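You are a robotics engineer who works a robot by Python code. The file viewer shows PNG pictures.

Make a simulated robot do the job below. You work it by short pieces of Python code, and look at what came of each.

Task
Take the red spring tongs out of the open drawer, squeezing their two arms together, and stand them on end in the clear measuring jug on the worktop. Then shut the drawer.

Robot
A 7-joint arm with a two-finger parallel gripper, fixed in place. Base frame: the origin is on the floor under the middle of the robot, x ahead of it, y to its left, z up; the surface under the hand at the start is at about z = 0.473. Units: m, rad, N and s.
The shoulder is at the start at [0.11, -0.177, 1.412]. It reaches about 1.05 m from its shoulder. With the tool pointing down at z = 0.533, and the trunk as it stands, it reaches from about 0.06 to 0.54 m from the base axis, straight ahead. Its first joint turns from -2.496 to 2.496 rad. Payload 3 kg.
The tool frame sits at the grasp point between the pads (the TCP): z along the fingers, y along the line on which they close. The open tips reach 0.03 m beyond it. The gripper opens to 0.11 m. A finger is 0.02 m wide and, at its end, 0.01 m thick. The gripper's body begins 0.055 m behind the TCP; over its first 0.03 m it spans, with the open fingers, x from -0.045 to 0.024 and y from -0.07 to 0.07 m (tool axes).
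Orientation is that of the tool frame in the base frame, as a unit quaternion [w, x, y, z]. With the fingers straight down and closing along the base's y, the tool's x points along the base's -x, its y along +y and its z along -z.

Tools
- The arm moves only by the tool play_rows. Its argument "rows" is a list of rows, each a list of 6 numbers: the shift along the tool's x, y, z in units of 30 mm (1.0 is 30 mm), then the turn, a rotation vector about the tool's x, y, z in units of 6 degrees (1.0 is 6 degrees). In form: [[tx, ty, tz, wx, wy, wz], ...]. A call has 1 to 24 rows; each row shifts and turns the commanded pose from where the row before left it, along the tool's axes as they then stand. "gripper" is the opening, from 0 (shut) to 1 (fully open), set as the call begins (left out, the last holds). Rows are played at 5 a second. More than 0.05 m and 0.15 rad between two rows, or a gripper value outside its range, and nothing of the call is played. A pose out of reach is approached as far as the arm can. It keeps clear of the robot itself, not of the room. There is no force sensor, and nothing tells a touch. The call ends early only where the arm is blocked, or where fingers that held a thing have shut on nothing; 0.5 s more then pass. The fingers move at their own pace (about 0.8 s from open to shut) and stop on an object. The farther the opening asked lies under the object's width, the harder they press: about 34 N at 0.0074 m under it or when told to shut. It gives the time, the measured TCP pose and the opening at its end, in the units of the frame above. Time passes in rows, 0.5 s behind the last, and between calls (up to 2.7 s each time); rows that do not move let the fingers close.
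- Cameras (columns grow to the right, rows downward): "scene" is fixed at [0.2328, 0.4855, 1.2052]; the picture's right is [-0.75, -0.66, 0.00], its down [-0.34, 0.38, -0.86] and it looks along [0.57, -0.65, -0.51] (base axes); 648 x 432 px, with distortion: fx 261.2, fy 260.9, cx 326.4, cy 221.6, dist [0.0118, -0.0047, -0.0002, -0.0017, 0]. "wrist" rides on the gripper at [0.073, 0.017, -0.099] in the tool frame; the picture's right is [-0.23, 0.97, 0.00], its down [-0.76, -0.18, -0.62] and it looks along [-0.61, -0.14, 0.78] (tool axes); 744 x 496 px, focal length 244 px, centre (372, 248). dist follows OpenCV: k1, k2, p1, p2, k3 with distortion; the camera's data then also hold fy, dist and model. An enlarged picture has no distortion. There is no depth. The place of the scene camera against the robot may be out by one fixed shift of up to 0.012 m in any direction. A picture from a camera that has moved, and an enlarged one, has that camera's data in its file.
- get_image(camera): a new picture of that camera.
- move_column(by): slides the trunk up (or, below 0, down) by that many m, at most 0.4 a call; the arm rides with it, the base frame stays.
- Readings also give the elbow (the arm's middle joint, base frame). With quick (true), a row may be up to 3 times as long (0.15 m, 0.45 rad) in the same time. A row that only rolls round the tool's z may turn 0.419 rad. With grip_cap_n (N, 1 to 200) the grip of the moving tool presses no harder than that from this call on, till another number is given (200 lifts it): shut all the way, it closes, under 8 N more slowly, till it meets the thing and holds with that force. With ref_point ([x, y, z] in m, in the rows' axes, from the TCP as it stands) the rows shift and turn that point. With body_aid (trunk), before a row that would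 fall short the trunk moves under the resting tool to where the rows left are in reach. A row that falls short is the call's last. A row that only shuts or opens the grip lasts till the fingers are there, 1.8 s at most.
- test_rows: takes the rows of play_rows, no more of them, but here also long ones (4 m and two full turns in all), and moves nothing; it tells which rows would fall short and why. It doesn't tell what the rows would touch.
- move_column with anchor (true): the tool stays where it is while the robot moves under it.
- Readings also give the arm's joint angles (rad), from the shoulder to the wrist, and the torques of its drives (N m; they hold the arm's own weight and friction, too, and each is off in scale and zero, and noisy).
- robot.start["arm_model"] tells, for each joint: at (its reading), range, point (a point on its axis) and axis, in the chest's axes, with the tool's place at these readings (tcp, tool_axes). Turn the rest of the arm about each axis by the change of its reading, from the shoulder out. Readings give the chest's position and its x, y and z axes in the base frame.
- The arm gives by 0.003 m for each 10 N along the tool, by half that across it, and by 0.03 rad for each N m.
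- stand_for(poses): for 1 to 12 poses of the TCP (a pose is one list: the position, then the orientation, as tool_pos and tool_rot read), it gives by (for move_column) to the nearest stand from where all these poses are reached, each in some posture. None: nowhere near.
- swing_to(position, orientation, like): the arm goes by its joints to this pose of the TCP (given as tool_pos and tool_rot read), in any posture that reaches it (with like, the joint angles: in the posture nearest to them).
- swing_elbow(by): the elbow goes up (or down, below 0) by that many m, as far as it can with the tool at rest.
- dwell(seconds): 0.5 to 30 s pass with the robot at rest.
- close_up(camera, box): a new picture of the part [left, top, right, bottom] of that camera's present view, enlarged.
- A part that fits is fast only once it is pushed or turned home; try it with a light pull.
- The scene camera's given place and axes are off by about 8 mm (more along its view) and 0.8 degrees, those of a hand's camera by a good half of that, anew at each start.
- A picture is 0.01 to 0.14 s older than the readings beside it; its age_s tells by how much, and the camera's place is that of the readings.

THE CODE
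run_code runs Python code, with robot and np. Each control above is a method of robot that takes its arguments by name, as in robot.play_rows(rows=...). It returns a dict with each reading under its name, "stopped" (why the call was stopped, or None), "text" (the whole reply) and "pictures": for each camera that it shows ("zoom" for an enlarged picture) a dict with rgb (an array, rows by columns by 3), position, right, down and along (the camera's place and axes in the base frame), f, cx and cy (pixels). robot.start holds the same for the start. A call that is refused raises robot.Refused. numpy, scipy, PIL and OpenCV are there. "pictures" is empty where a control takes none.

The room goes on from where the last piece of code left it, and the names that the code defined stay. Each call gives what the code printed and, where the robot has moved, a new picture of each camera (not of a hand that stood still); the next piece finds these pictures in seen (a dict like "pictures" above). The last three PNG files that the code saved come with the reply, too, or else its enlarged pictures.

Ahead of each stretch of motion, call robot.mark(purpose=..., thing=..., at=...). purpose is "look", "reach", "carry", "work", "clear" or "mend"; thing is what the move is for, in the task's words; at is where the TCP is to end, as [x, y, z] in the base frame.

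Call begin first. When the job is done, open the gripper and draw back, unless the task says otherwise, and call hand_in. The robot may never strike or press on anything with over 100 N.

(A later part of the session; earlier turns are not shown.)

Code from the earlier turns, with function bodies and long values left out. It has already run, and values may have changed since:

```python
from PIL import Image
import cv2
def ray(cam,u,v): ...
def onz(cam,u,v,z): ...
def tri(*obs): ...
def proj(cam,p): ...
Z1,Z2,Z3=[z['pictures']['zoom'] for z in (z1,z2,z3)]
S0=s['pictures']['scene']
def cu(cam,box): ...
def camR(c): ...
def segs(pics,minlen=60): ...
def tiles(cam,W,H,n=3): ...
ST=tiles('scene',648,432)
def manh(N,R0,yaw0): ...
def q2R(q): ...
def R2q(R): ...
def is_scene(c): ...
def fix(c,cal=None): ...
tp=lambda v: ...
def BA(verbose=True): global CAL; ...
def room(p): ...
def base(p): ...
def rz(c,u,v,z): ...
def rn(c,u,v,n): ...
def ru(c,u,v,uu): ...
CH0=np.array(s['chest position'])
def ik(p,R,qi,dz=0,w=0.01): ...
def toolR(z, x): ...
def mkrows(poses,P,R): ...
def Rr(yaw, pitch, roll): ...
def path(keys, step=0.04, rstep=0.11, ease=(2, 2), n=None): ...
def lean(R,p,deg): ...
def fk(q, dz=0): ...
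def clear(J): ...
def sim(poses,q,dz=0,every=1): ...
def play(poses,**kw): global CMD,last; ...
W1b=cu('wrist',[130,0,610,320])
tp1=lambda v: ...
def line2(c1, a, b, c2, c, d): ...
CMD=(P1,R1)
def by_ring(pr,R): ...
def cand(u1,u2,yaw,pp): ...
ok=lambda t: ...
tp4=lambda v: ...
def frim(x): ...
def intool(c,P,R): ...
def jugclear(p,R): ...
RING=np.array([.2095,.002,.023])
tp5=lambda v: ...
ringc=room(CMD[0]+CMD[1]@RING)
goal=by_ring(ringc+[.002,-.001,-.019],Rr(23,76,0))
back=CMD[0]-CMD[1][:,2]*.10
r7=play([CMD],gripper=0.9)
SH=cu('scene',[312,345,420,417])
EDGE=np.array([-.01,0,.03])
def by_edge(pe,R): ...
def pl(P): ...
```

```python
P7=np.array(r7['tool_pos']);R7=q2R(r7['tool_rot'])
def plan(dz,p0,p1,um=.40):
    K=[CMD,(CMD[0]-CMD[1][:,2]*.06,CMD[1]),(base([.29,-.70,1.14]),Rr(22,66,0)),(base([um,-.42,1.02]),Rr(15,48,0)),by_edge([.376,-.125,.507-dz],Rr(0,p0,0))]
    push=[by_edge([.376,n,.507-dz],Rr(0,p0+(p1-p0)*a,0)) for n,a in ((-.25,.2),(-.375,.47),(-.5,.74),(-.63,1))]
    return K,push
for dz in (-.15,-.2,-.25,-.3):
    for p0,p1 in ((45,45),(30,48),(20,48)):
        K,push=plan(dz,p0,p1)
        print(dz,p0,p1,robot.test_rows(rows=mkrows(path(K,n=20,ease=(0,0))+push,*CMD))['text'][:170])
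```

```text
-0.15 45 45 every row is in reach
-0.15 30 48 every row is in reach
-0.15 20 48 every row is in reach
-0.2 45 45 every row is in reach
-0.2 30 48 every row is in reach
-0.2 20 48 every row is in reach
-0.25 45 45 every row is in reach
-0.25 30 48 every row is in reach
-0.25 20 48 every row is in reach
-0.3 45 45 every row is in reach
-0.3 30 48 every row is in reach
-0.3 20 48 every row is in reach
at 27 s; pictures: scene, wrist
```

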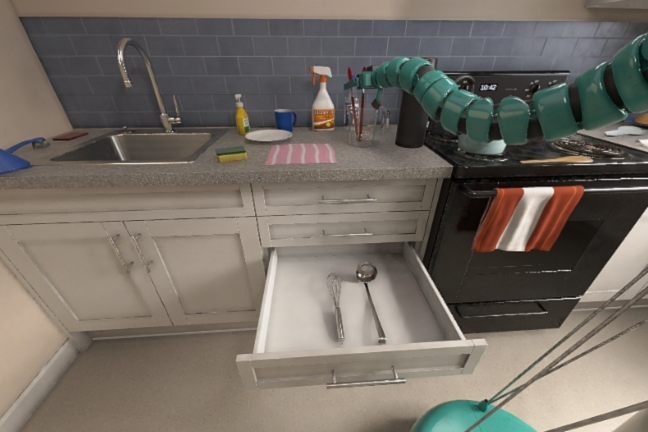

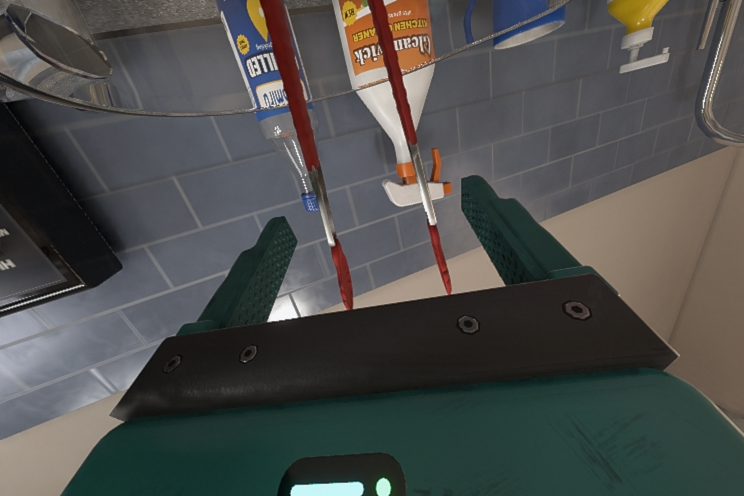

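```python
K,push=plan(-.3,45,45,.385)
Kb=(CMD[0]-CMD[1][:,2]*.10,CMD[1])
A1=path([CMD,Kb],n=4,ease=(2,0))
A2=path([Kb]+K[2:],step=.04,ease=(1,3))
t=robot.test_rows(rows=mkrows([Kb]+path([Kb]+K[2:],n=19,ease=(0,0))+push,*CMD));print(t['text'],len(A2))
sim(A1+A2,np.array(r7['joint angles']),every=3)
if ok(t) and len(A2)<=24:
    play(A1)
    robot.mark(purpose='reach',thing='drawer',at=[float(v) for v in by_edge([.376,-.167,.507],Rr(0,45,0))[0]])
    r8=play(A2)
    S8=cu('scene',[310,55,418,151])
```

```text
every row is in reach 24
[ 0.291  -0.934   1.1245] [ 0.84  0.28 -0.43  0.27 -0.52 -0.24 -0.07] 0.0 0.0 el [ 0.1321 -0.5362  1.1   ] clear 0.212 9 0.116
[ 0.2573 -0.8546  1.146 ] [ 0.75  0.18 -0.56  0.41 -0.61 -0.31 -0.48] 0.0 0.0 el [ 0.1661 -0.4525  1.1016] clear 0.258 10 0.144
[ 0.2761 -0.7585  1.1435] [ 0.4   0.16 -0.63  0.52 -0.92 -0.37 -0.57] 0.0 0.0 el [ 0.2154 -0.3611  1.1279] clear 0.282 14 0.233
[ 0.3078 -0.6466  1.1307] [-0.05  0.18 -0.62  0.6  -1.3  -0.39 -0.47] 0.0 0.0 el [ 0.2468 -0.256   1.1476] clear 0.299 14 0.345
[ 0.3522 -0.5464  1.0891] [-0.33  0.17 -0.6   0.59 -1.59 -0.41 -0.13] 0.0 0.0 el [ 0.2501 -0.1721  1.134 ] clear 0.317 14 0.451
[ 0.3831 -0.4474  1.0344] [-0.52  0.14 -0.58  0.55 -1.76 -0.44  0.26] 0.0 0.0 el [ 0.2318 -0.105   1.1038] clear 0.349 14 0.551
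[ 0.3849 -0.3437  0.9794] [-0.73  0.11 -0.56  0.52 -1.87 -0.48  0.66] 0.0 0.0 el [ 0.1897 -0.0429  1.0693] clear 0.411 14 0.642
[ 0.3835 -0.2428  0.9194] [-0.83  0.09 -0.53  0.45 -1.88 -0.54  1.08] 0.0 0.0 el [ 0.1582 -0.0048  1.0382] clear 0.482 4 0.647
[ 0.3794 -0.1447  0.8548] [-0.85  0.11 -0.49  0.35 -1.75 -0.62  1.53] 0.0 0.0 el [0.1527 0.0168 1.0137] clear 0.484 4 0.647
[ 0.376  -0.0967  0.8211] [-0.86  0.14 -0.46  0.28 -1.6  -0.66  1.78] 0.0 0.0 el [0.1632 0.0234 1.0057] clear 0.486 4 0.647
time_s: 28.4
tool_pos: [0.7832, -0.4205, 1.148]
tool_rot: [0.606, 0.152, 0.772, -0.117]
finger_gap: 0.0993
joint angles: [0.667, 0.19, -0.503, 0.442, -0.56, -0.337, -0.447]
joint torques: [-1.26, 13.02, -3.65, 3.53, 0.53, 0.74, -0.16]
elbow: [0.4387, -0.2007, 1.0926]
joints allow a turn about the tool's z of: [3.491, -3.665]
trunk travel left (down, up): [-0.718, 0.172]
chest position: [0.0019, -0.0025, 1.3257]
chest axes: [[1.0, 0.0001, -0.0018], [-0.0001, 1.0, 0.0018], [0.0018, -0.0018, 1.0]]
stopped None room [ 0.2541 -0.8519  1.148 ] err [-0.0032  0.0027  0.002 ] [-0.1249 -0.275  -0.2756]
time_s: 34.2
tool_pos: [0.335, 0.2009, 0.8192]
tool_rot: [0.355, 0.356, 0.852, -0.147]
finger_gap: 0.0993
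joint angles: [-0.833, 0.147, -0.471, 0.269, -1.597, -0.658, 1.815]
joint torques: [-0.88, 9.82, -4.1, 2.84, -1.0, -0.07, -0.13]
elbow: [0.1024, 0.1359, 1.0089]
joints allow a turn about the tool's z of: [1.222, -4.887]
trunk travel left (down, up): [-0.718, 0.172]
chest position: [0.0006, 0.0003, 1.3272]
chest axes: [[1.0, 0.0, -0.0004], [0.0, 1.0, -0.0001], [0.0004, 0.0001, 1.0]]
stopped None room [ 0.3787 -0.0959  0.8192] err [ 0.0027  0.0008 -0.0019] [-0.1859 -0.1294 -0.4592]
at 34 s; pictures: scene, wrist, 129_zoom.png
```

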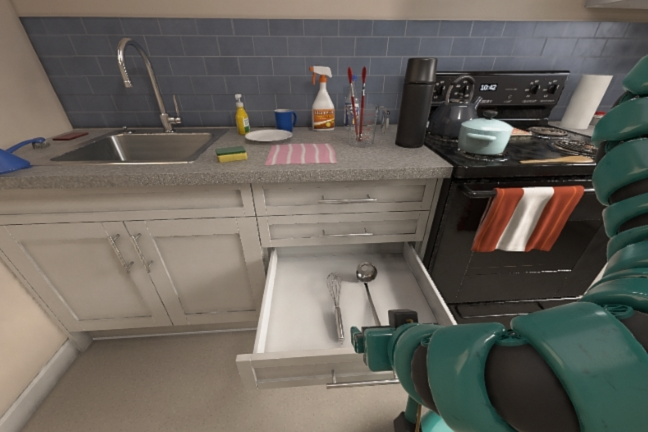

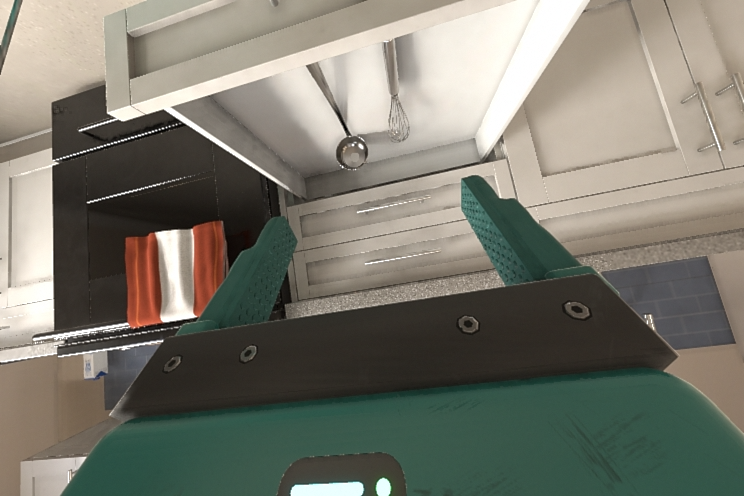

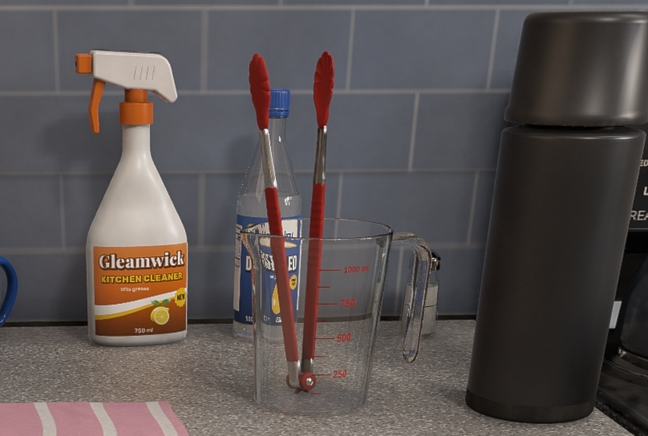

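```python
for nm,a,b in (('thin1',(487,399),(648,266)),('thin2',(490,400),(648,320)),('thick',(466,432),(648,288)),('thick2',(545,432),(648,404))):
    o,d1=ray(fix(S0),*a);_,d2=ray(fix(S0),*b);n=np.cross(d1,d2)
    print(nm,'axis crossing z',(n@o)/n[2],[onz(fix(S0),*a,z) for z in (.1,.3,.5)],[onz(fix(S0),*b,z) for z in (.5,.7,.9)])
print(fk(np.array(r8['joint angles']))[2])
for z in (0,.3,.6,.9,1.2): print(z,proj(fix(S0),[0,0,z]))
Image.fromarray(ST[8]['rgb'].astype(np.uint8)).resize((1296,872)).save('a.png')
Image.fromarray(cu('wrist',[0,0,240,160])['rgb'].astype(np.uint8)).save('b.png')
```

```text
thin1 axis crossing z 1.6245220486078518 [array([ 0.1006, -0.3035,  0.1   ]), array([ 0.1249, -0.1631,  0.3   ]), array([ 0.1492, -0.0227,  0.5   ])] [array([-0.206 , -0.9756,  0.5   ]), array([-0.0809, -0.5646,  0.7   ]), array([ 0.0443, -0.1537,  0.9   ])]
thin2 axis crossing z 1.1165666350570147 [array([ 0.0911, -0.3072,  0.1   ]), array([ 0.1171, -0.1661,  0.3   ]), array([ 0.1431, -0.0251,  0.5   ])] [array([-0.1748, -0.6085,  0.5   ]), array([-0.0585, -0.3018,  0.7   ]), array([0.0578, 0.0049, 0.9   ])]
thick axis crossing z 1.5511754336131292 [array([ 0.1276, -0.1414,  0.1   ]), array([ 0.147 , -0.0303,  0.3   ]), array([0.1664, 0.0807, 0.5   ])] [array([-0.1915, -0.8051,  0.5   ]), array([-0.0705, -0.4426,  0.7   ]), array([ 0.0506, -0.08  ,  0.9   ])]
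thick2 axis crossing z 0.7209577419049378 [array([-0.0795, -0.3228,  0.1   ]), array([-0.0226, -0.1789,  0.3   ]), array([ 0.0344, -0.035 ,  0.5   ])] [array([-0.1465, -0.2656,  0.5   ]), array([-0.0383, -0.0563,  0.7   ]), array([0.07  , 0.1531, 0.9   ])]
[[ 0.1101 -0.1764  1.412 ]
 [ 0.1099 -0.1764  1.327 ]
 [ 0.1162 -0.1693  1.2626]
 [ 0.1287 -0.1553  1.2003]
 [ 0.1473 -0.1347  1.1414]
 [ 0.1419 -0.0965  1.089 ]
 [ 0.1139 -0.0489  1.0544]
 [ 0.0974  0.0085  1.0285]
 [ 0.0936  0.0716  1.0131]
 [ 0.1028  0.1359  1.0092]
 [ 0.1244  0.1968  1.0172]
 [ 0.1441  0.2525  1.0245]
 [ 0.1884  0.2947  1.0024]
 [ 0.2369  0.3008  0.9593]
 [ 0.2668  0.2706  0.9169]
 [ 0.334   0.2026  0.8216]]
0 [485.4271 520.7939]
0.3 [524.3423 490.5318]
0.6 [588.2213 440.5476]
0.9 [710.9108 342.2977]
1.2 [883.4531 104.3153]
at 34 s; pictures: a.png, b.png
```

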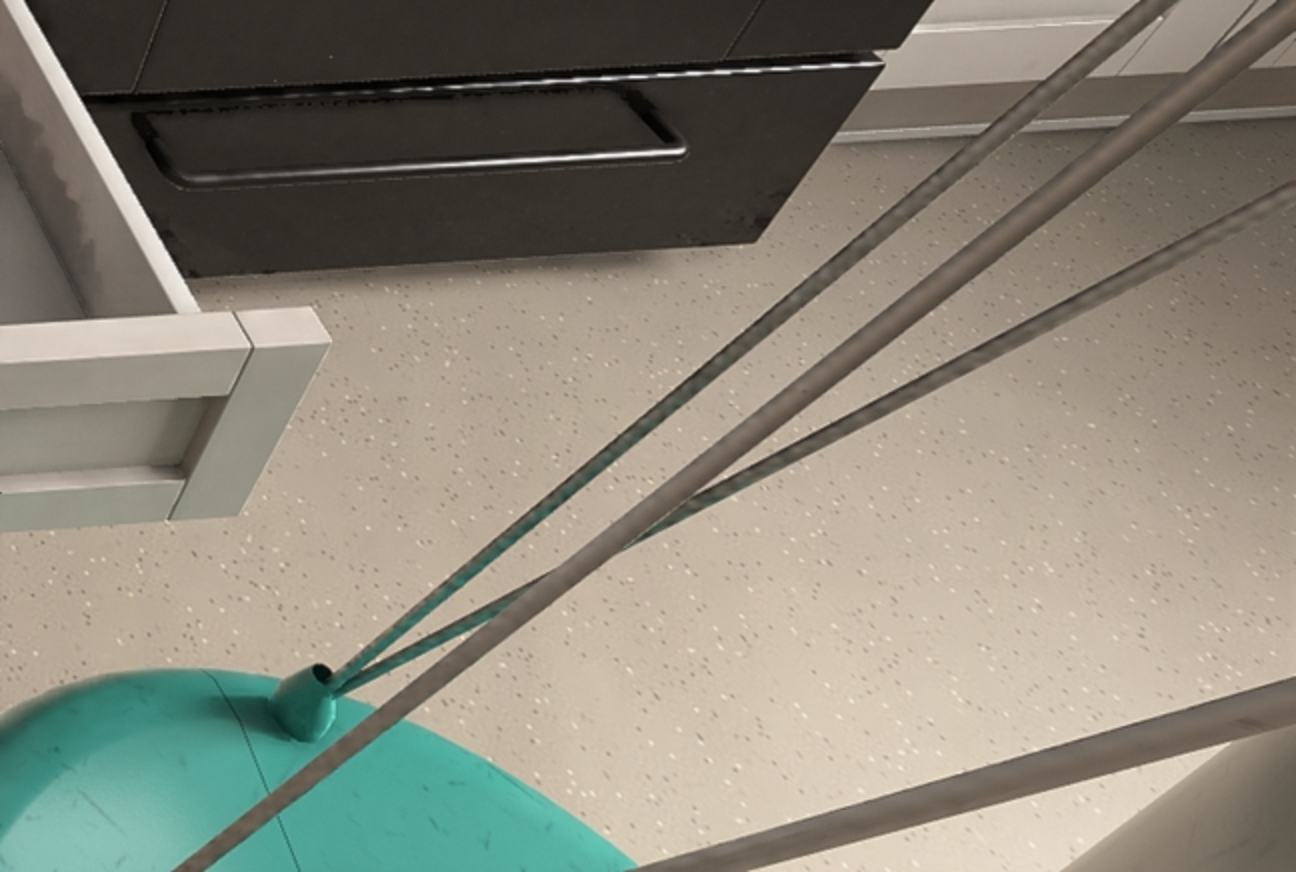

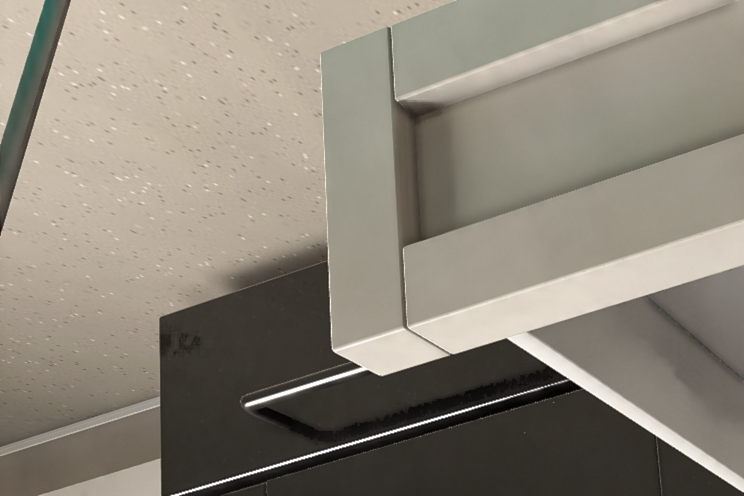

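```python
c8=fix(ST[8]);M=np.array([1,-1,1.])
def plane(a,b,c=c8):
    o,d1=ray(c,a[0]/2,a[1]/2);_,d2=ray(c,b[0]/2,b[1]/2);n=np.cross(d1,d2);n/=np.linalg.norm(n);return n,n@o
wires=[]
for Rw,Lw in ((((345,678),(1165,3)),((188,868),(1290,10))),(((345,684),(1290,195)),((700,868),(1290,700)))):
    n1,k1=plane(*Rw);n2,k2=plane(*Lw);n1=n1*M
    L=np.array([np.linalg.solve(np.array([n1,n2,[0,0,1]]),[k1,k2,z]) for z in (.25,.5,.7,1.0,1.3)]);print(L);wires.append(L)
o,d=ray(c8,165,345);n2,k2=plane((188,868),(1290,10));n2=n2*M;print('anchor',o+d*(k2-n2@o)/(n2@d))
print([proj(fix(seen['wrist']),p*M) for p in wires[0][:3]])
def wired(J):
    a,b=wires[0][0],wires[0][-1];out=[]
    Jd=np.concatenate([np.linspace(J[i],J[i+1],5) for i in range(len(J)-1)])
    for m in (np.ones(3),M):
        d=(b-a)*m;d/=np.linalg.norm(d);D=np.linalg.norm(np.cross(Jd-a*m,d),axis=1);out.append((round(D.min(),3),int(D.argmin())//5))
    return out
q8=np.array(r8['joint angles'])
for dz in (0,-.1,-.15,-.2,-.3): print(dz,wired(fk(q8,dz)[2]))
for dz in (-.12,-.15,-.2,-.3):
  for p0 in (45,30,20):
    q,e,er=ik(*by_edge([.376,-.135,.507],Rr(0,p0,0)),q8,dz);print(dz,p0,np.round(q,2),round(e,4),wired(fk(q,dz)[2]))
```

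```text
[[0.1754 0.0219 0.25  ]
 [0.1425 0.0209 0.5   ]
 [0.1162 0.0201 0.7   ]
 [0.0768 0.019  1.    ]
 [0.0373 0.0178 1.3   ]]
[[ 0.1745  0.0711  0.25  ]
 [ 0.1124  0.0739  0.5   ]
 [ 0.0626  0.0762  0.7   ]
 [-0.012   0.0796  1.    ]
 [-0.0865  0.0831  1.3   ]]
anchor [ 0.1441 -0.0211  0.4885]
[array([  52.6296, -214.5731]), array([ -4.0624, -44.3425]), array([-72.4838, 161.1084])]
0 [(np.float64(0.023), 7), (np.float64(0.032), 6)]
-0.1 [(np.float64(0.011), 7), (np.float64(0.021), 6)]
-0.15 [(np.float64(0.006), 7), (np.float64(0.014), 6)]
-0.2 [(np.float64(0.006), 7), (np.float64(0.008), 6)]
-0.3 [(np.float64(0.017), 7), (np.float64(0.005), 6)]
-0.12 45 [-1.07  0.24 -0.17  0.08 -0.89 -0.54  2.37] 0.0005 [(np.float64(0.075), 6), (np.float64(0.078), 5)]
-0.12 30 [-0.66  0.13 -0.36  0.2  -1.16 -0.52  2.01] 0.0001 [(np.float64(0.047), 7), (np.float64(0.045), 6)]
-0.12 20 [-0.55  0.09 -0.41  0.25 -1.13 -0.5   1.78] 0.0 [(np.float64(0.034), 7), (np.float64(0.029), 6)]
-0.15 45 [-0.9   0.2  -0.28  0.13 -1.11 -0.58  2.24] 0.0002 [(np.float64(0.057), 6), (np.float64(0.062), 6)]
-0.15 30 [-0.66  0.11 -0.4   0.23 -1.25 -0.54  1.91] 0.0 [(np.float64(0.027), 7), (np.float64(0.024), 6)]
-0.15 20 [-0.58  0.07 -0.44  0.29 -1.2  -0.52  1.69] 0.0 [(np.float64(0.017), 7), (np.float64(0.013), 6)]
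-0.2 45 [-0.81  0.16 -0.37  0.2  -1.35 -0.61  2.05] 0.0001 [(np.float64(0.024), 7), (np.float64(0.029), 6)]
-0.2 30 [-0.69  0.09 -0.45  0.29 -1.37 -0.57  1.76] 0.0 [(np.float64(0.007), 7), (np.float64(0.003), 6)]
-0.2 20 [-0.63  0.07 -0.49  0.33 -1.3  -0.55  1.58] 0.0 [(np.float64(0.006), 7), (np.float64(0.012), 6)]
-0.3 45 [-0.83  0.13 -0.48  0.29 -1.64 -0.65  1.76] 0.0 [(np.float64(0.023), 7), (np.float64(0.014), 6)]
-0.3 30 [-0.78  0.1  -0.54  0.36 -1.6  -0.61  1.54] 0.0 [(np.float64(0.035), 7), (np.float64(0.03), 6)]
-0.3 20 [-0.75  0.09 -0.58  0.4  -1.53 -0.61  1.4 ] 0.0001 [(np.float64(0.035), 7), (np.float64(0.034), 6)]
at 34 s; pictures: none, as the robot has not moved
```

```python
Wb=cu('wrist',[0,0,240,160])
nw,kw=plane((2*56,2*2),(2*2,2*176),fix(Wb))
for nm,Lw in (('thin1',((345,678),(1165,3))),('thin2',((345,684),(1290,195))),('thick',((188,868),(1290,10)))):
    n1,k1=plane(*Lw)
    print(nm,np.array([np.linalg.solve(np.array([n1,nw,[0,0,1]]),[k1,kw,z]) for z in (.15,.25,.5,.7,1.0,1.3,1.6)]))
SS=cu('scene',[324,216,648,432]);SS2=cu('scene',[432,40,648,330])
```

```text
thin1 [[ 0.1156 -0.2156  0.15  ]
 [ 0.105  -0.2085  0.25  ]
 [ 0.0785 -0.1907  0.5   ]
 [ 0.0572 -0.1765  0.7   ]
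 [ 0.0254 -0.1552  1.    ]
 [-0.0065 -0.1338  1.3   ]
 [-0.0384 -0.1125  1.6   ]]
thin2 [[ 0.0691 -0.3123  0.15  ]
 [ 0.142  -0.1316  0.25  ]
 [ 0.3241  0.3201  0.5   ]
 [ 0.4698  0.6815  0.7   ]
 [ 0.6883  1.2236  1.    ]
 [ 0.9068  1.7657  1.3   ]
 [ 1.1254  2.3078  1.6   ]]
thick [[-0.0421 -0.5437  0.15  ]
 [-0.0493 -0.5294  0.25  ]
 [-0.0672 -0.4936  0.5   ]
 [-0.0815 -0.4651  0.7   ]
 [-0.103  -0.4222  1.    ]
 [-0.1245 -0.3793  1.3   ]
 [-0.146  -0.3364  1.6   ]]
at 34 s; pictures: 132_zoom.png, 133_zoom.png, 134_zoom.png
```

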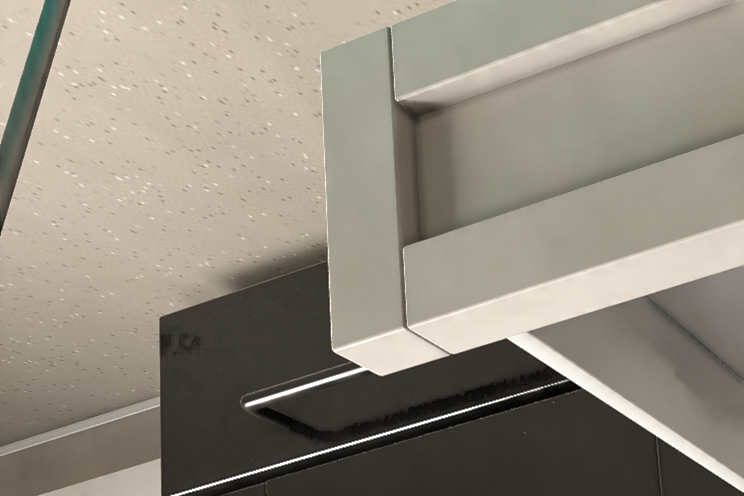

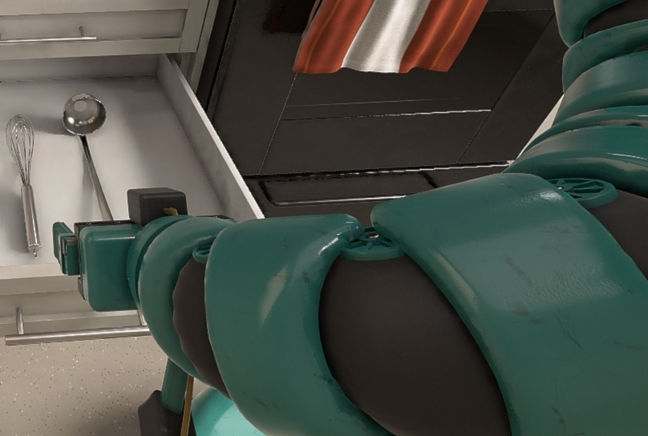

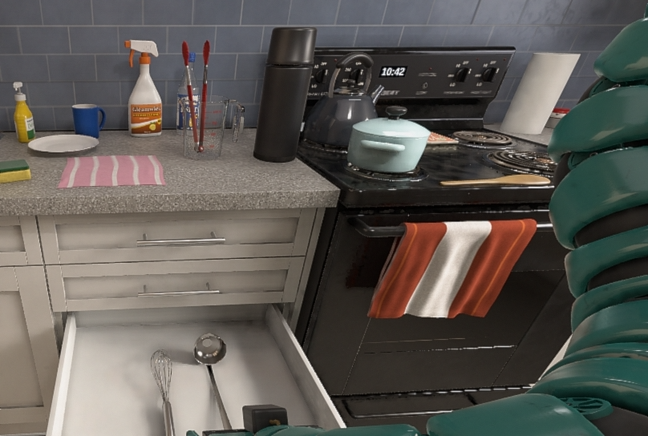

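```python
from scipy.ndimage import map_coordinates
g8=cv2.cvtColor(ST[8]['rgb'].astype(np.uint8),cv2.COLOR_RGB2GRAY).astype(float)
def angw(a,b,f):
    a=np.array(a)/2;b=np.array(b)/2;d=(b-a)/np.linalg.norm(b-a);n=np.array([-d[1],d[0]]);c=a+(b-a)*f
    ss=np.linspace(-14,14,281);pr=np.mean([map_coordinates(g8,((c+d*k)[:,None]+n[:,None]*ss)[::-1],order=1) for k in range(-10,11)],0)
    bg=(pr[:20].mean()+pr[-20:].mean())/2;m=pr<bg-(bg-np.median(pr[125:155]))/2;s0,s1=ss[m][0],ss[m][-1]
    ns=[]
    for sv in (s0,s1):
        _,r1_=ray(c8,*(c+n*sv));ns.append(r1_)
    pn,_=plane(a*2,b*2)
    return abs((ns[0]-ns[1])@pn),ray(c8,*(c+n*(s0+s1)/2))
dia=[]
for f in (.15,.4,.6,.75):
    w,(o,d)=angw((345,678),(1165,3),f);t_=(kw-nw@o)/(nw@d);dia.append(w*t_);print('thin',w,t_,w*t_)
D=np.median(dia);TP=[]
for f in (.25,.3,.55,.7,.8):
    w,(o,d)=angw((188,868),(1290,10),f);TP.append(o+d*D/w);print('thick',w,TP[-1])
for f in (.3,.5,.7):
    w,(o,d)=angw((700,868),(1290,700),f);print('thick2',w,o+d*D/w)
for tgt in ([.22,.05,.56],[.17,.05,.56],[.13,.03,.56],[.08,-.19,.52],[.03,0,.56]):
    print(tgt,robot.test_rows(rows=mkrows([(np.array([.3,.1,.62]),Rr(45,0,0)),(np.array([.25,tgt[1],tgt[2]]),Rr(45,0,0)),(np.array(tgt),Rr(45,0,0))],*CMD))['text'][:200])
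```

```text
thin 0.005307021005759276 1.0389295392152578 0.005513620888119178
thin 0.006009767413705987 0.9034849775742835 0.005429734576998814
thin 0.00670949080342711 0.8297701776985099 0.005567335376226231
thin 0.007062301383529249 0.7865531947266415 0.005554875715337311
thick 0.013374376251576989 [0.177  0.2233 0.8787]
thick 0.011832407224949066 [0.1636 0.1808 0.8454]
thick 0.009164304258401583 [0.1094 0.0371 0.8046]
thick 0.009828238873670615 [0.102  0.0395 0.8691]
thick 0.013899968093287206 [0.1348 0.1549 0.9853]
thick2 0.010446728631204097 [0.0906 0.1494 0.8096]
thick2 0.010871487520030247 [0.0839 0.1508 0.8394]
thick2 0.011420544629123595 [0.0802 0.1566 0.8705]
[0.22, 0.05, 0.56] every row is in reach
[0.17, 0.05, 0.56] would fall short: row 3 (row 3: the arm would meet the robot's body; short by 0.055 m and 0.0 rad; another posture of the arm reaches the last pose; with body_aid the robot looks for a place from whic
[0.13, 0.03, 0.56] would fall short: row 3 (row 3: the arm would meet the robot's body; short by 0.108 m and 0.0 rad; another posture of the arm reaches the last pose; with body_aid the robot looks for a place from whic
[0.08, -0.19, 0.52] would fall short: row 3 (row 3: the arm would meet the robot's body; short by 0.128 m and 0.0 rad; another posture of the arm reaches the last pose; with body_aid the robot looks for a place from whic
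[0.03, 0, 0.56] would fall short: row 2, 3 (row 2: the arm would meet the robot's body; short by 0.005 m and 0.0 rad; no clear posture reaches the last pose from here; it does with the tool turned by [-0.192, 0.192,
at 34 s; pictures: scene, wrist
```

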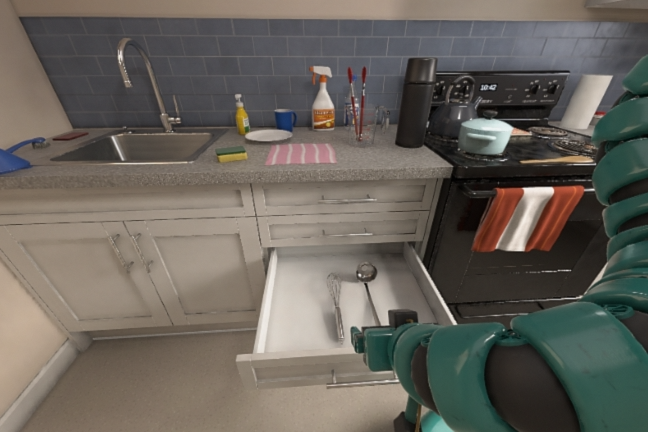

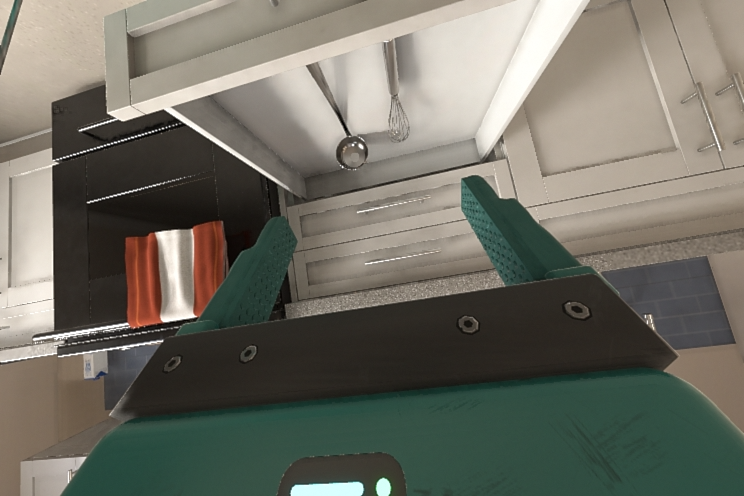

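```python
for n in (-.125,-.3,-.45,-.55,-.625):
    print(n,[robot.stand_for(poses=[pl(by_edge([.376,n,.507],Rr(0,p,0)))])['text'] for p in (20,35,45)])
for dz in (0,-.05,-.1,-.12,-.15):
    ps=[by_edge([.376,n,.507-dz],Rr(0,45,0)) for n in (-.125,-.25,-.375,-.5,-.63)]
    print(dz,robot.test_rows(rows=mkrows(ps,*CMD))['text'][:160])
    q,e,er=ik(*ps[0],q8,dz);print(np.round(fk(q,dz)[2][4:12],3).tolist())
```

```text
-0.125 ['by: -0.2', 'by: -0.3', 'by: -0.3']
-0.3 ['by: -0.2', 'by: -0.2', 'by: -0.3']
-0.45 ['by: -0.2', 'by: -0.2', 'by: -0.3']
-0.55 ['by: -0.3', 'by: -0.3', 'by: -0.3']
-0.625 ['by: -0.3', 'by: -0.3', 'by: -0.3']
0 would fall short: row 1, 2, 3, 4, 5 (row 1: the arm can't take that pose from this posture; short by 0.119 m and 0.0 rad; the last pose is in reach with the tru
[[0.13, -0.088, 1.158], [0.139, -0.046, 1.11], [0.145, -0.002, 1.062], [0.152, 0.041, 1.014], [0.159, 0.086, 0.967], [0.167, 0.131, 0.921], [0.174, 0.176, 0.875], [0.181, 0.218, 0.832]]
-0.05 would fall short: row 1, 2, 3, 5 (row 1: the arm can't take that pose from this posture; short by 0.07 m and 0.0 rad; the last pose is in reach with the trunk m
[[0.134, -0.079, 1.116], [0.142, -0.031, 1.072], [0.149, 0.017, 1.028], [0.155, 0.066, 0.986], [0.162, 0.115, 0.944], [0.169, 0.166, 0.903], [0.176, 0.217, 0.864], [0.183, 0.263, 0.828]]
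-0.1 would fall short: row 1 (row 1: the arm can't take that pose from this posture; short by 0.019 m and 0.0 rad; another posture of the arm reaches the last pose; 
[[0.152, -0.13, 1.044], [0.154, -0.093, 0.991], [0.138, -0.046, 0.948], [0.129, 0.007, 0.912], [0.127, 0.066, 0.884], [0.134, 0.128, 0.865], [0.149, 0.191, 0.856], [0.162, 0.248, 0.847]]
-0.12 every row is in reach
[[0.148, -0.135, 1.021], [0.146, -0.099, 0.968], [0.124, -0.052, 0.928], [0.111, 0.003, 0.896], [0.109, 0.064, 0.873], [0.118, 0.128, 0.861], [0.136, 0.19, 0.859], [0.153, 0.247, 0.857]]
-0.15 every row is in reach
[[0.145, -0.137, 0.99], [0.139, -0.099, 0.938], [0.11, -0.052, 0.903], [0.093, 0.005, 0.877], [0.089, 0.068, 0.862], [0.099, 0.132, 0.858], [0.121, 0.193, 0.866], [0.142, 0.248, 0.873]]
at 34 s; pictures: scene, wrist
```

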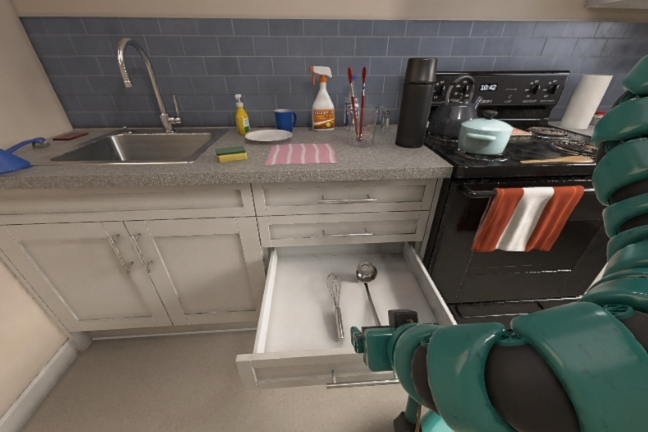

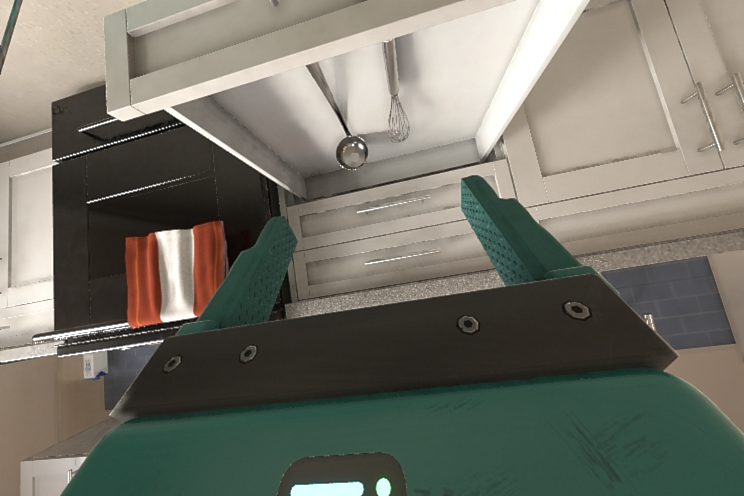

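```python
r9=robot.move_column(by=-0.22);print(r9['text'],r9['stopped'])
P9=np.array(r9['tool_pos']);R9=q2R(r9['tool_rot']);print(room(P9+R9@EDGE))
CMD=(P9,R9)
W9=cu('wrist',[130,0,610,320]);S9=cu('scene',[290,330,443,432])
```

```text
time_s: 37.4
tool_pos: [0.3347, 0.2001, 0.7518]
tool_rot: [0.355, 0.356, 0.852, -0.147]
finger_gap: 0.0993
joint angles: [-0.862, 0.148, -0.438, 0.267, -1.531, -0.656, 1.84]
joint torques: [-0.92, 9.98, -4.24, 3.51, -0.99, -0.06, -0.1]
elbow: [0.1088, 0.1334, 0.9482]
out of reach, approached as far as the arm can: row 1
trunk travel left (down, up): [-0.666, 0.224]
chest position: [-0.0001, 0.0001, 1.2739]
chest axes: [[1.0, 0.0, -0.0004], [0.0, 1.0, -0.0001], [0.0004, 0.0001, 1.0]] None
[ 0.3777 -0.1246  0.7377]
at 37 s; pictures: scene, wrist, 163_zoom.png, 164_zoom.png
```

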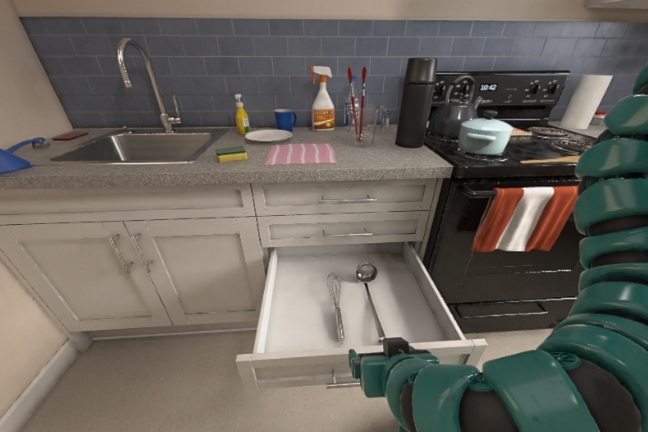

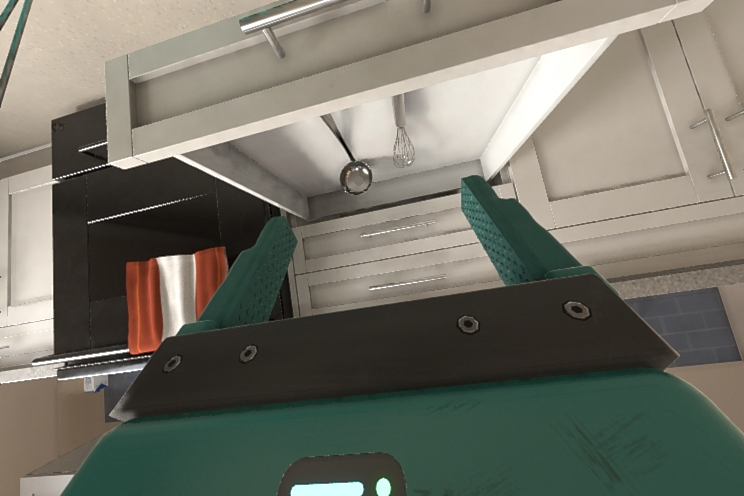

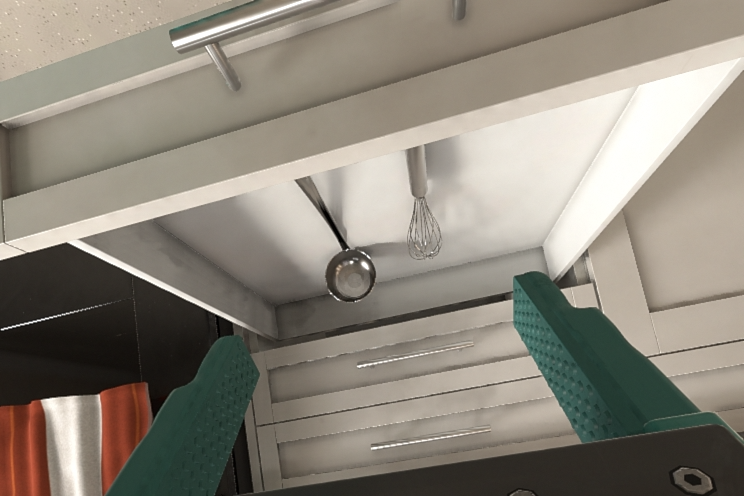

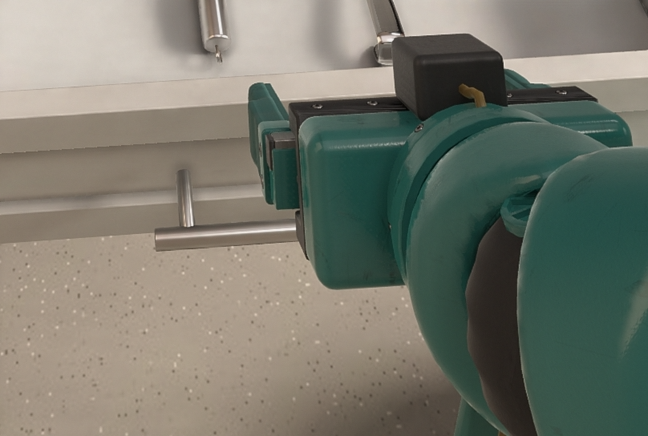

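```python
hp,e=tri((fix(W9),175,40),(fix(SH),558,215));print('bar right end',room(hp),e)
hp,e=tri((fix(W9),236,88),(fix(SH),484,127));print('post',room(hp),e)
hp,e=tri((fix(W9),459,17),(fix(SH),127,152));print('post',room(hp),e)
BAR=np.array([-.016,0,.023])
def by_bar(pb,R): return (base(pb)-R@BAR,R)
q9=np.array(r9['joint angles']);DZ=r9['chest position'][2]-CH0[2]
for u in (.376,.35):
  for p0,p1 in ((10,30),(15,35),(20,30),(28,28),(20,38)):
    ps=[by_bar([u,-.14,.62],Rr(0,(p0+45)/2-5,0))]+[by_bar([u,n,.507],Rr(0,p0+(p1-p0)*a,0)) for n,a in ((-.145,0),(-.25,.17),(-.375,.45),(-.5,.72),(-.58,.9),(-.632,1))]
    q=q9;mn=[]
    for P in ps:
        q,e,er=ik(*P,q,DZ);J=fk(q,DZ)[2];mn.append((round(float(np.hypot(J[:,0]+.09,J[:,1]).min()),3),round(float(e),3)))
    print(u,p0,p1,robot.test_rows(rows=mkrows(ps,*CMD))['text'][:230],mn)
```

```text
bar right end [ 0.279  -0.1718  0.5122] [0.0007056002679188497, 0.0007056002679188239]
post [ 0.3005 -0.2067  0.5189] [0.00041106788447251035, 0.0004110678844725173]
post [ 0.457  -0.2104  0.5134] [0.0011679978111656783, 0.00116799781116561]
0.376 10 30 would fall short: row 6, 7 (row 6: the arm is stretched; short by 0.008 m and 0.0 rad; the last pose is in reach with the trunk moved by -0.1 m; with body_aid the robot looks for a place from which the rows are in reach) [(0.198, 0.0), (0.251, 0.0), (0.264, 0.0), (0.267, 0.0), (0.267, 0.0), (0.267, 0.005), (0.267, 0.022)]
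0.376 15 35 would fall short: row 6, 7 (row 6: the arm is stretched; short by 0.017 m and 0.017 rad; the last pose is in reach with the trunk moved by -0.1 m; with body_aid the robot looks for a place from which the rows are in reach) [(0.201, 0.0), (0.256, 0.0), (0.266, 0.0), (0.267, 0.0), (0.267, 0.0), (0.267, 0.007), (0.267, 0.024)]
0.376 20 30 would fall short: row 6, 7 (row 6: the arm is stretched; short by 0.008 m and 0.0 rad; the last pose is in reach with the trunk moved by -0.1 m; with body_aid the robot looks for a place from which the rows are in reach) [(0.204, 0.0), (0.263, 0.0), (0.267, 0.0), (0.267, 0.0), (0.267, 0.0), (0.267, 0.005), (0.267, 0.022)]
0.376 28 28 would fall short: row 6, 7 (row 6: the arm is stretched; short by 0.007 m and 0.0 rad; the last pose is in reach with the trunk moved by -0.1 m; with body_aid the robot looks for a place from which the rows are in reach) [(0.21, 0.0), (0.266, 0.0), (0.267, 0.0), (0.267, 0.0), (0.267, 0.0), (0.267, 0.005), (0.267, 0.022)]
0.376 20 38 would fall short: row 6, 7 (row 6: the arm is stretched; short by 0.026 m and 0.017 rad; the last pose is in reach with the trunk moved by -0.1 m; with body_aid the robot looks for a place from which the rows are in reach) [(0.204, 0.0), (0.263, 0.0), (0.267, 0.0), (0.267, 0.0), (0.267, 0.0), (0.267, 0.01), (0.267, 0.026)]
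0.35 10 30 would fall short: row 7 (row 7: the arm is stretched; short by 0.018 m and 0.017 rad; the last pose is in reach with the trunk moved by -0.1 m; with body_aid the robot looks for a place from which the rows are in reach) [(0.176, 0.0), (0.223, 0.0), (0.239, 0.0), (0.267, 0.0), (0.267, 0.0), (0.267, 0.0), (0.267, 0.009)]
0.35 15 35 would fall short: row 7 (row 7: the arm is stretched; short by 0.026 m and 0.017 rad; the last pose is in reach with the trunk moved by -0.1 m; with body_aid the robot looks for a place from which the rows are in reach) [(0.178, 0.0), (0.227, 0.0), (0.24, 0.0), (0.267, 0.0), (0.267, 0.0), (0.267, 0.0), (0.267, 0.011)]
0.35 20 30 would fall short: row 7 (row 7: the arm is stretched; short by 0.021 m and 0.017 rad; the last pose is in reach with the trunk moved by -0.1 m; with body_aid the robot looks for a place from which the rows are in reach) [(0.181, 0.0), (0.234, 0.0), (0.242, 0.0), (0.267, 0.0), (0.267, 0.0), (0.267, 0.0), (0.267, 0.009)]
0.35 28 28 would fall short: row 7 (row 7: the arm is stretched; short by 0.019 m and 0.0 rad; the last pose is in reach with the trunk moved by -0.05 m; with body_aid the robot looks for a place from which the rows are in reach) [(0.186, 0.0), (0.249, 0.0), (0.248, 0.0), (0.267, 0.0), (0.267, 0.0), (0.267, 0.0), (0.267, 0.009)]
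0.35 20 38 would fall short: row 7 (row 7: the arm is stretched; short by 0.035 m and 0.035 rad; the last pose is in reach with the trunk moved by -0.1 m; with body_aid the robot looks for a place from which the rows are in reach) [(0.181, 0.0), (0.234, 0.0), (0.243, 0.0), (0.267, 0.0), (0.267, 0.0), (0.267, 0.0), (0.267, 0.014)]
at 37 s; pictures: scene, wrist
```

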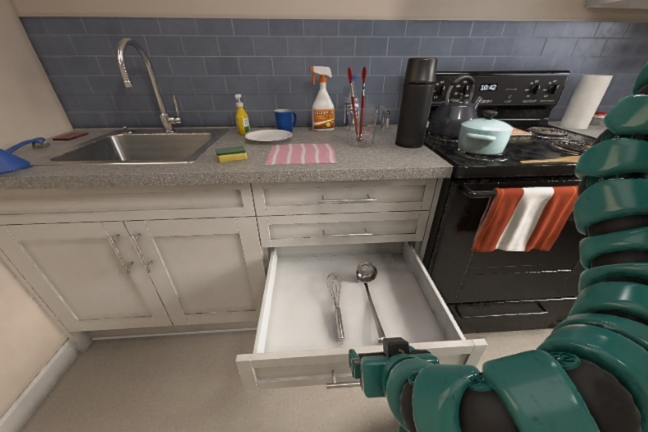

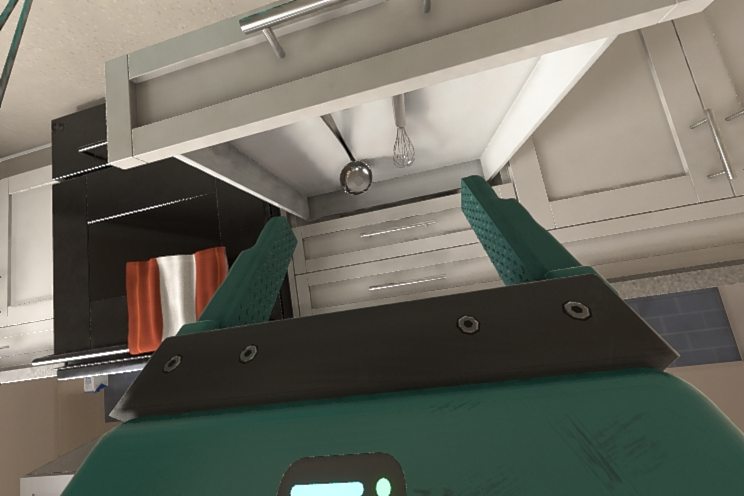

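```python
print('now',np.hypot(fk(q9,DZ)[2][:,0]+.09,fk(q9,DZ)[2][:,1]).min())
HZ=.511
for u in (.376,.39,.40):
  for d2 in (.06,.075):
    for p0,p1 in ((22,32),(30,30)):
        ps=[by_bar([u,n,HZ+d2],Rr(0,p0+(p1-p0)*a,0)) for n,a in ((-.148,0),(-.25,.17),(-.375,.45),(-.5,.72),(-.58,.9),(-.637,1))]
        q,e,er=ik(*ps[0],q9,DZ);J=fk(q,DZ)[2];dd=np.hypot(J[:,0]+.09,J[:,1])
        print(u,d2,p0,p1,robot.test_rows(rows=mkrows(ps,*CMD))['text'][:100],round(dd.min(),3),J[dd.argmin()]-[0,0,d2],round(ik(*ps[-1],q,DZ)[1],4))
```

```text
now 0.19001661832505806
0.376 0.06 22 32 every row is in reach 0.221 [ 0.1286 -0.0314  0.8779] 0.0001
0.376 0.06 30 30 every row is in reach 0.234 [ 0.1428 -0.0196  0.8805] 0.0001
0.376 0.075 22 32 every row is in reach 0.213 [ 0.1204 -0.0313  0.8648] 0.0001
0.376 0.075 30 30 every row is in reach 0.224 [ 0.1334 -0.0215  0.8661] 0.0001
0.39 0.06 22 32 every row is in reach 0.236 [ 0.1445 -0.0247  0.8811] 0.0002
0.39 0.06 30 30 every row is in reach 0.249 [ 0.1585 -0.0106  0.8854] 0.0001
0.39 0.075 22 32 every row is in reach 0.227 [ 0.1359 -0.0249  0.8675] 0.0001
0.39 0.075 30 30 every row is in reach 0.239 [ 0.149  -0.0134  0.8702] 0.0001
0.4 0.06 22 32 every row is in reach 0.247 [ 0.1564 -0.0196  0.884 ] 0.0005
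0.4 0.06 30 30 every row is in reach 0.26 [ 0.1697 -0.0035  0.8896] 0.0003
0.4 0.075 22 32 every row is in reach 0.238 [ 0.1474 -0.0203  0.87  ] 0.0002
0.4 0.075 30 30 every row is in reach 0.25 [ 0.1603 -0.0071  0.8738] 0.0001
at 37 s; pictures: scene, wrist
```

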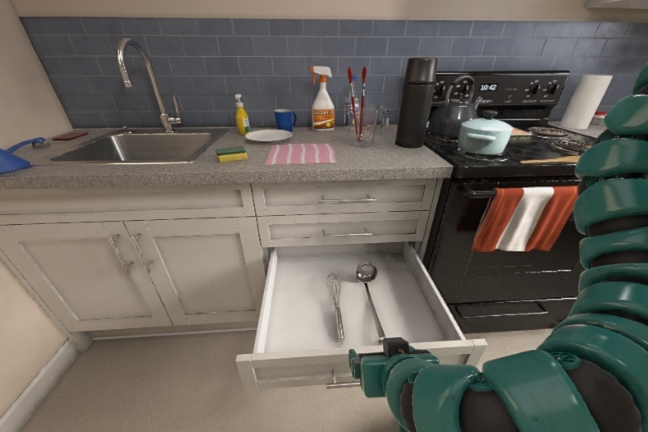

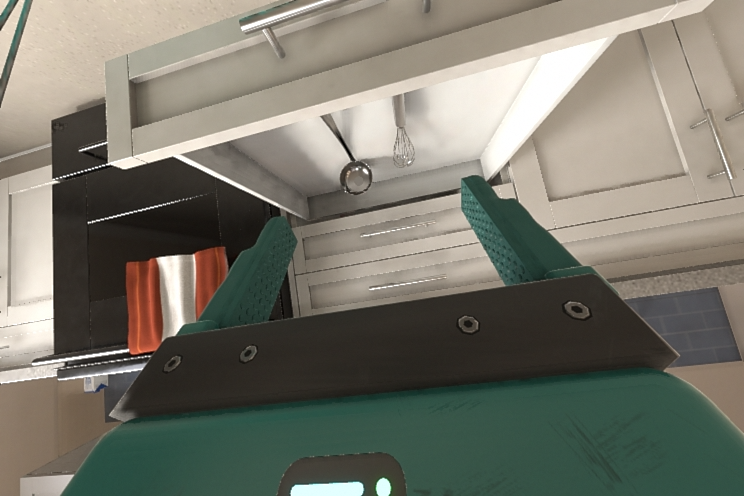

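```python
Rp=Rr(0,30,0);HU=.386
A=path([CMD,by_bar([HU,-.148,HZ+.065],Rp)],step=.035,ease=(2,2))
t=robot.test_rows(rows=mkrows(A,*CMD));print(t['text'])
if ok(t):
    robot.mark(purpose='reach',thing='drawer',at=[float(v) for v in by_bar([HU,-.148,HZ],Rp)[0]])
    ra=play(A)
    if np.linalg.norm(np.array(ra['tool_pos'])-CMD[0])<.008:
        r10=robot.move_column(by=-0.065);print(r10['text'],r10['stopped'])
        P10=np.array(r10['tool_pos']);R10=q2R(r10['tool_rot']);print(room(P10+R10@BAR));CMD=(P10,R10)
        W10=cu('wrist',[130,60,610,380]);S10=cu('scene',[290,330,443,432])
```

```text
every row is in reach
time_s: 39.4
tool_pos: [0.3598, 0.1869, 0.5877]
tool_rot: [0.238, 0.369, 0.892, -0.101]
finger_gap: 0.0993
joint angles: [-0.621, 0.143, -0.354, 0.173, -1.143, -0.508, 2.03]
joint torques: [-1.16, 9.21, -3.31, 2.47, -0.64, 0.0, -0.24]
elbow: [0.1823, 0.0997, 0.8882]
joints allow a turn about the tool's z of: [0.873, -5.585]
trunk travel left (down, up): [-0.666, 0.224]
chest position: [0.0003, -0.0001, 1.2739]
chest axes: [[1.0, 0.0, -0.0007], [0.0, 1.0, 0.0001], [0.0007, -0.0001, 1.0]]
stopped None room [ 0.3862 -0.1233  0.5877] err [ 0.0002 -0.0007 -0.0002] [ 0.0136  0.2604 -0.1762]
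time_s: 40.9
tool_pos: [0.36, 0.1861, 0.5232]
tool_rot: [0.239, 0.369, 0.893, -0.1]
finger_gap: 0.0993
joint angles: [-0.564, 0.138, -0.384, 0.168, -1.203, -0.506, 2.026]
joint torques: [-1.61, 8.32, -5.19, 7.04, -0.46, -0.04, -0.17]
elbow: [0.1785, 0.097, 0.8235]
trunk travel left (down, up): [-0.601, 0.289]
chest position: [0.0008, -0.0001, 1.2044]
chest axes: [[1.0, 0.0, -0.0006], [0.0, 1.0, 0.0001], [0.0006, -0.0001, 1.0]] None
[ 0.3857 -0.1494  0.5113]
at 41 s; pictures: scene, wrist, 193_zoom.png, 194_zoom.png
```

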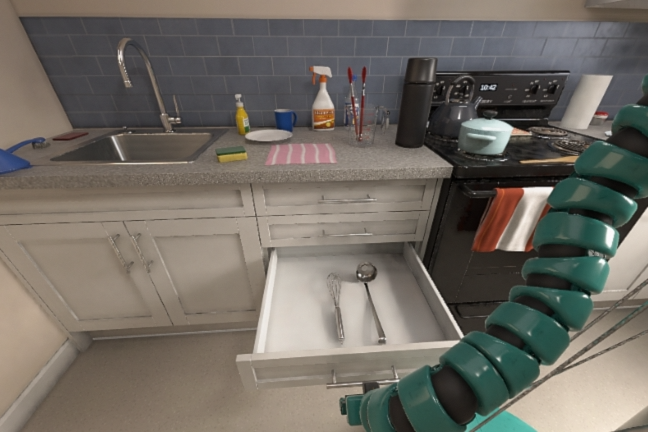

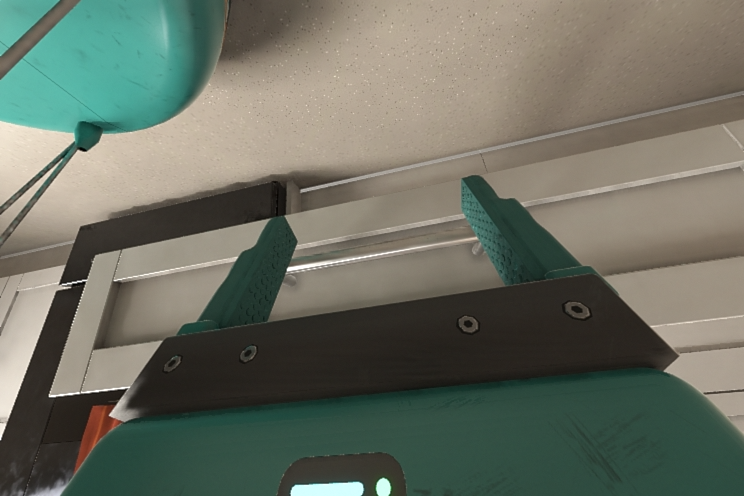

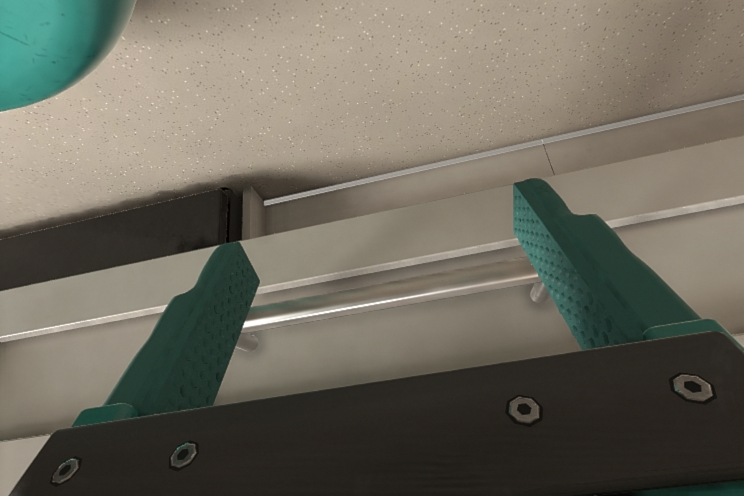

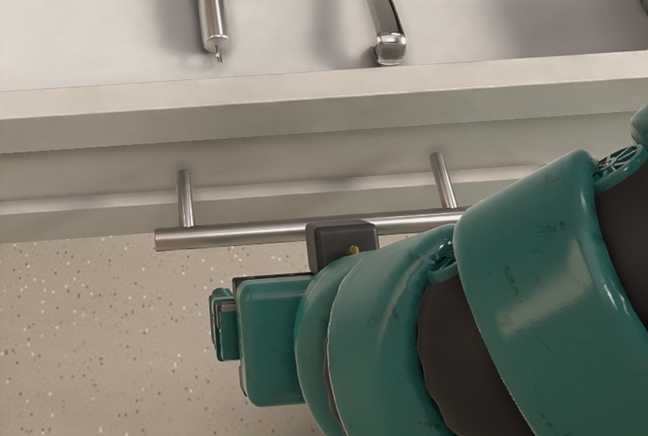

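```python
print('bar',rn(W10,400,291,-.172),rn(W10,260,316,-.172),rn(W10,515,270,-.172))
print('bar2',line2(SH,(88,248),(558,215),W10,(260,316),(515,270)))
print('ladle neck',room(tri((fix(Z1),173,143),(fix(W1b),589,261))[0]),'rim L',room(tri((fix(Z1),128,105),(fix(W1b),715,310))[0]),'rim far',room(tri((fix(Z1),174,58),(fix(W1b),632,357))[0]))
A=path([CMD,by_bar([.376,-.60,HZ],Rp)],n=22,ease=(4,4))
print(np.round([room(p+R@BAR)[1] for p,R in A],3))
print(robot.test_rows(rows=mkrows(A+[by_bar([.376,-.635,HZ],Rp)],*CMD))['text'])
```

```text
bar [ 0.3909 -0.172   0.5094] [ 0.3254 -0.172   0.5094] [ 0.4399 -0.172   0.5091]
bar2 [array([ 0.3248, -0.1731,  0.509 ]), array([ 0.4403, -0.1735,  0.5085])]
ladle neck [ 0.3022 -0.5526  0.4739] rim L [ 0.3452 -0.565   0.5203] rim far [ 0.3001 -0.5826  0.5421]
[-0.154 -0.164 -0.179 -0.199 -0.224 -0.25  -0.275 -0.3   -0.325 -0.35
 -0.375 -0.4   -0.425 -0.45  -0.475 -0.5   -0.525 -0.55  -0.57  -0.585
 -0.595 -0.6  ]
every row is in reach
at 41 s; pictures: scene, wrist
```

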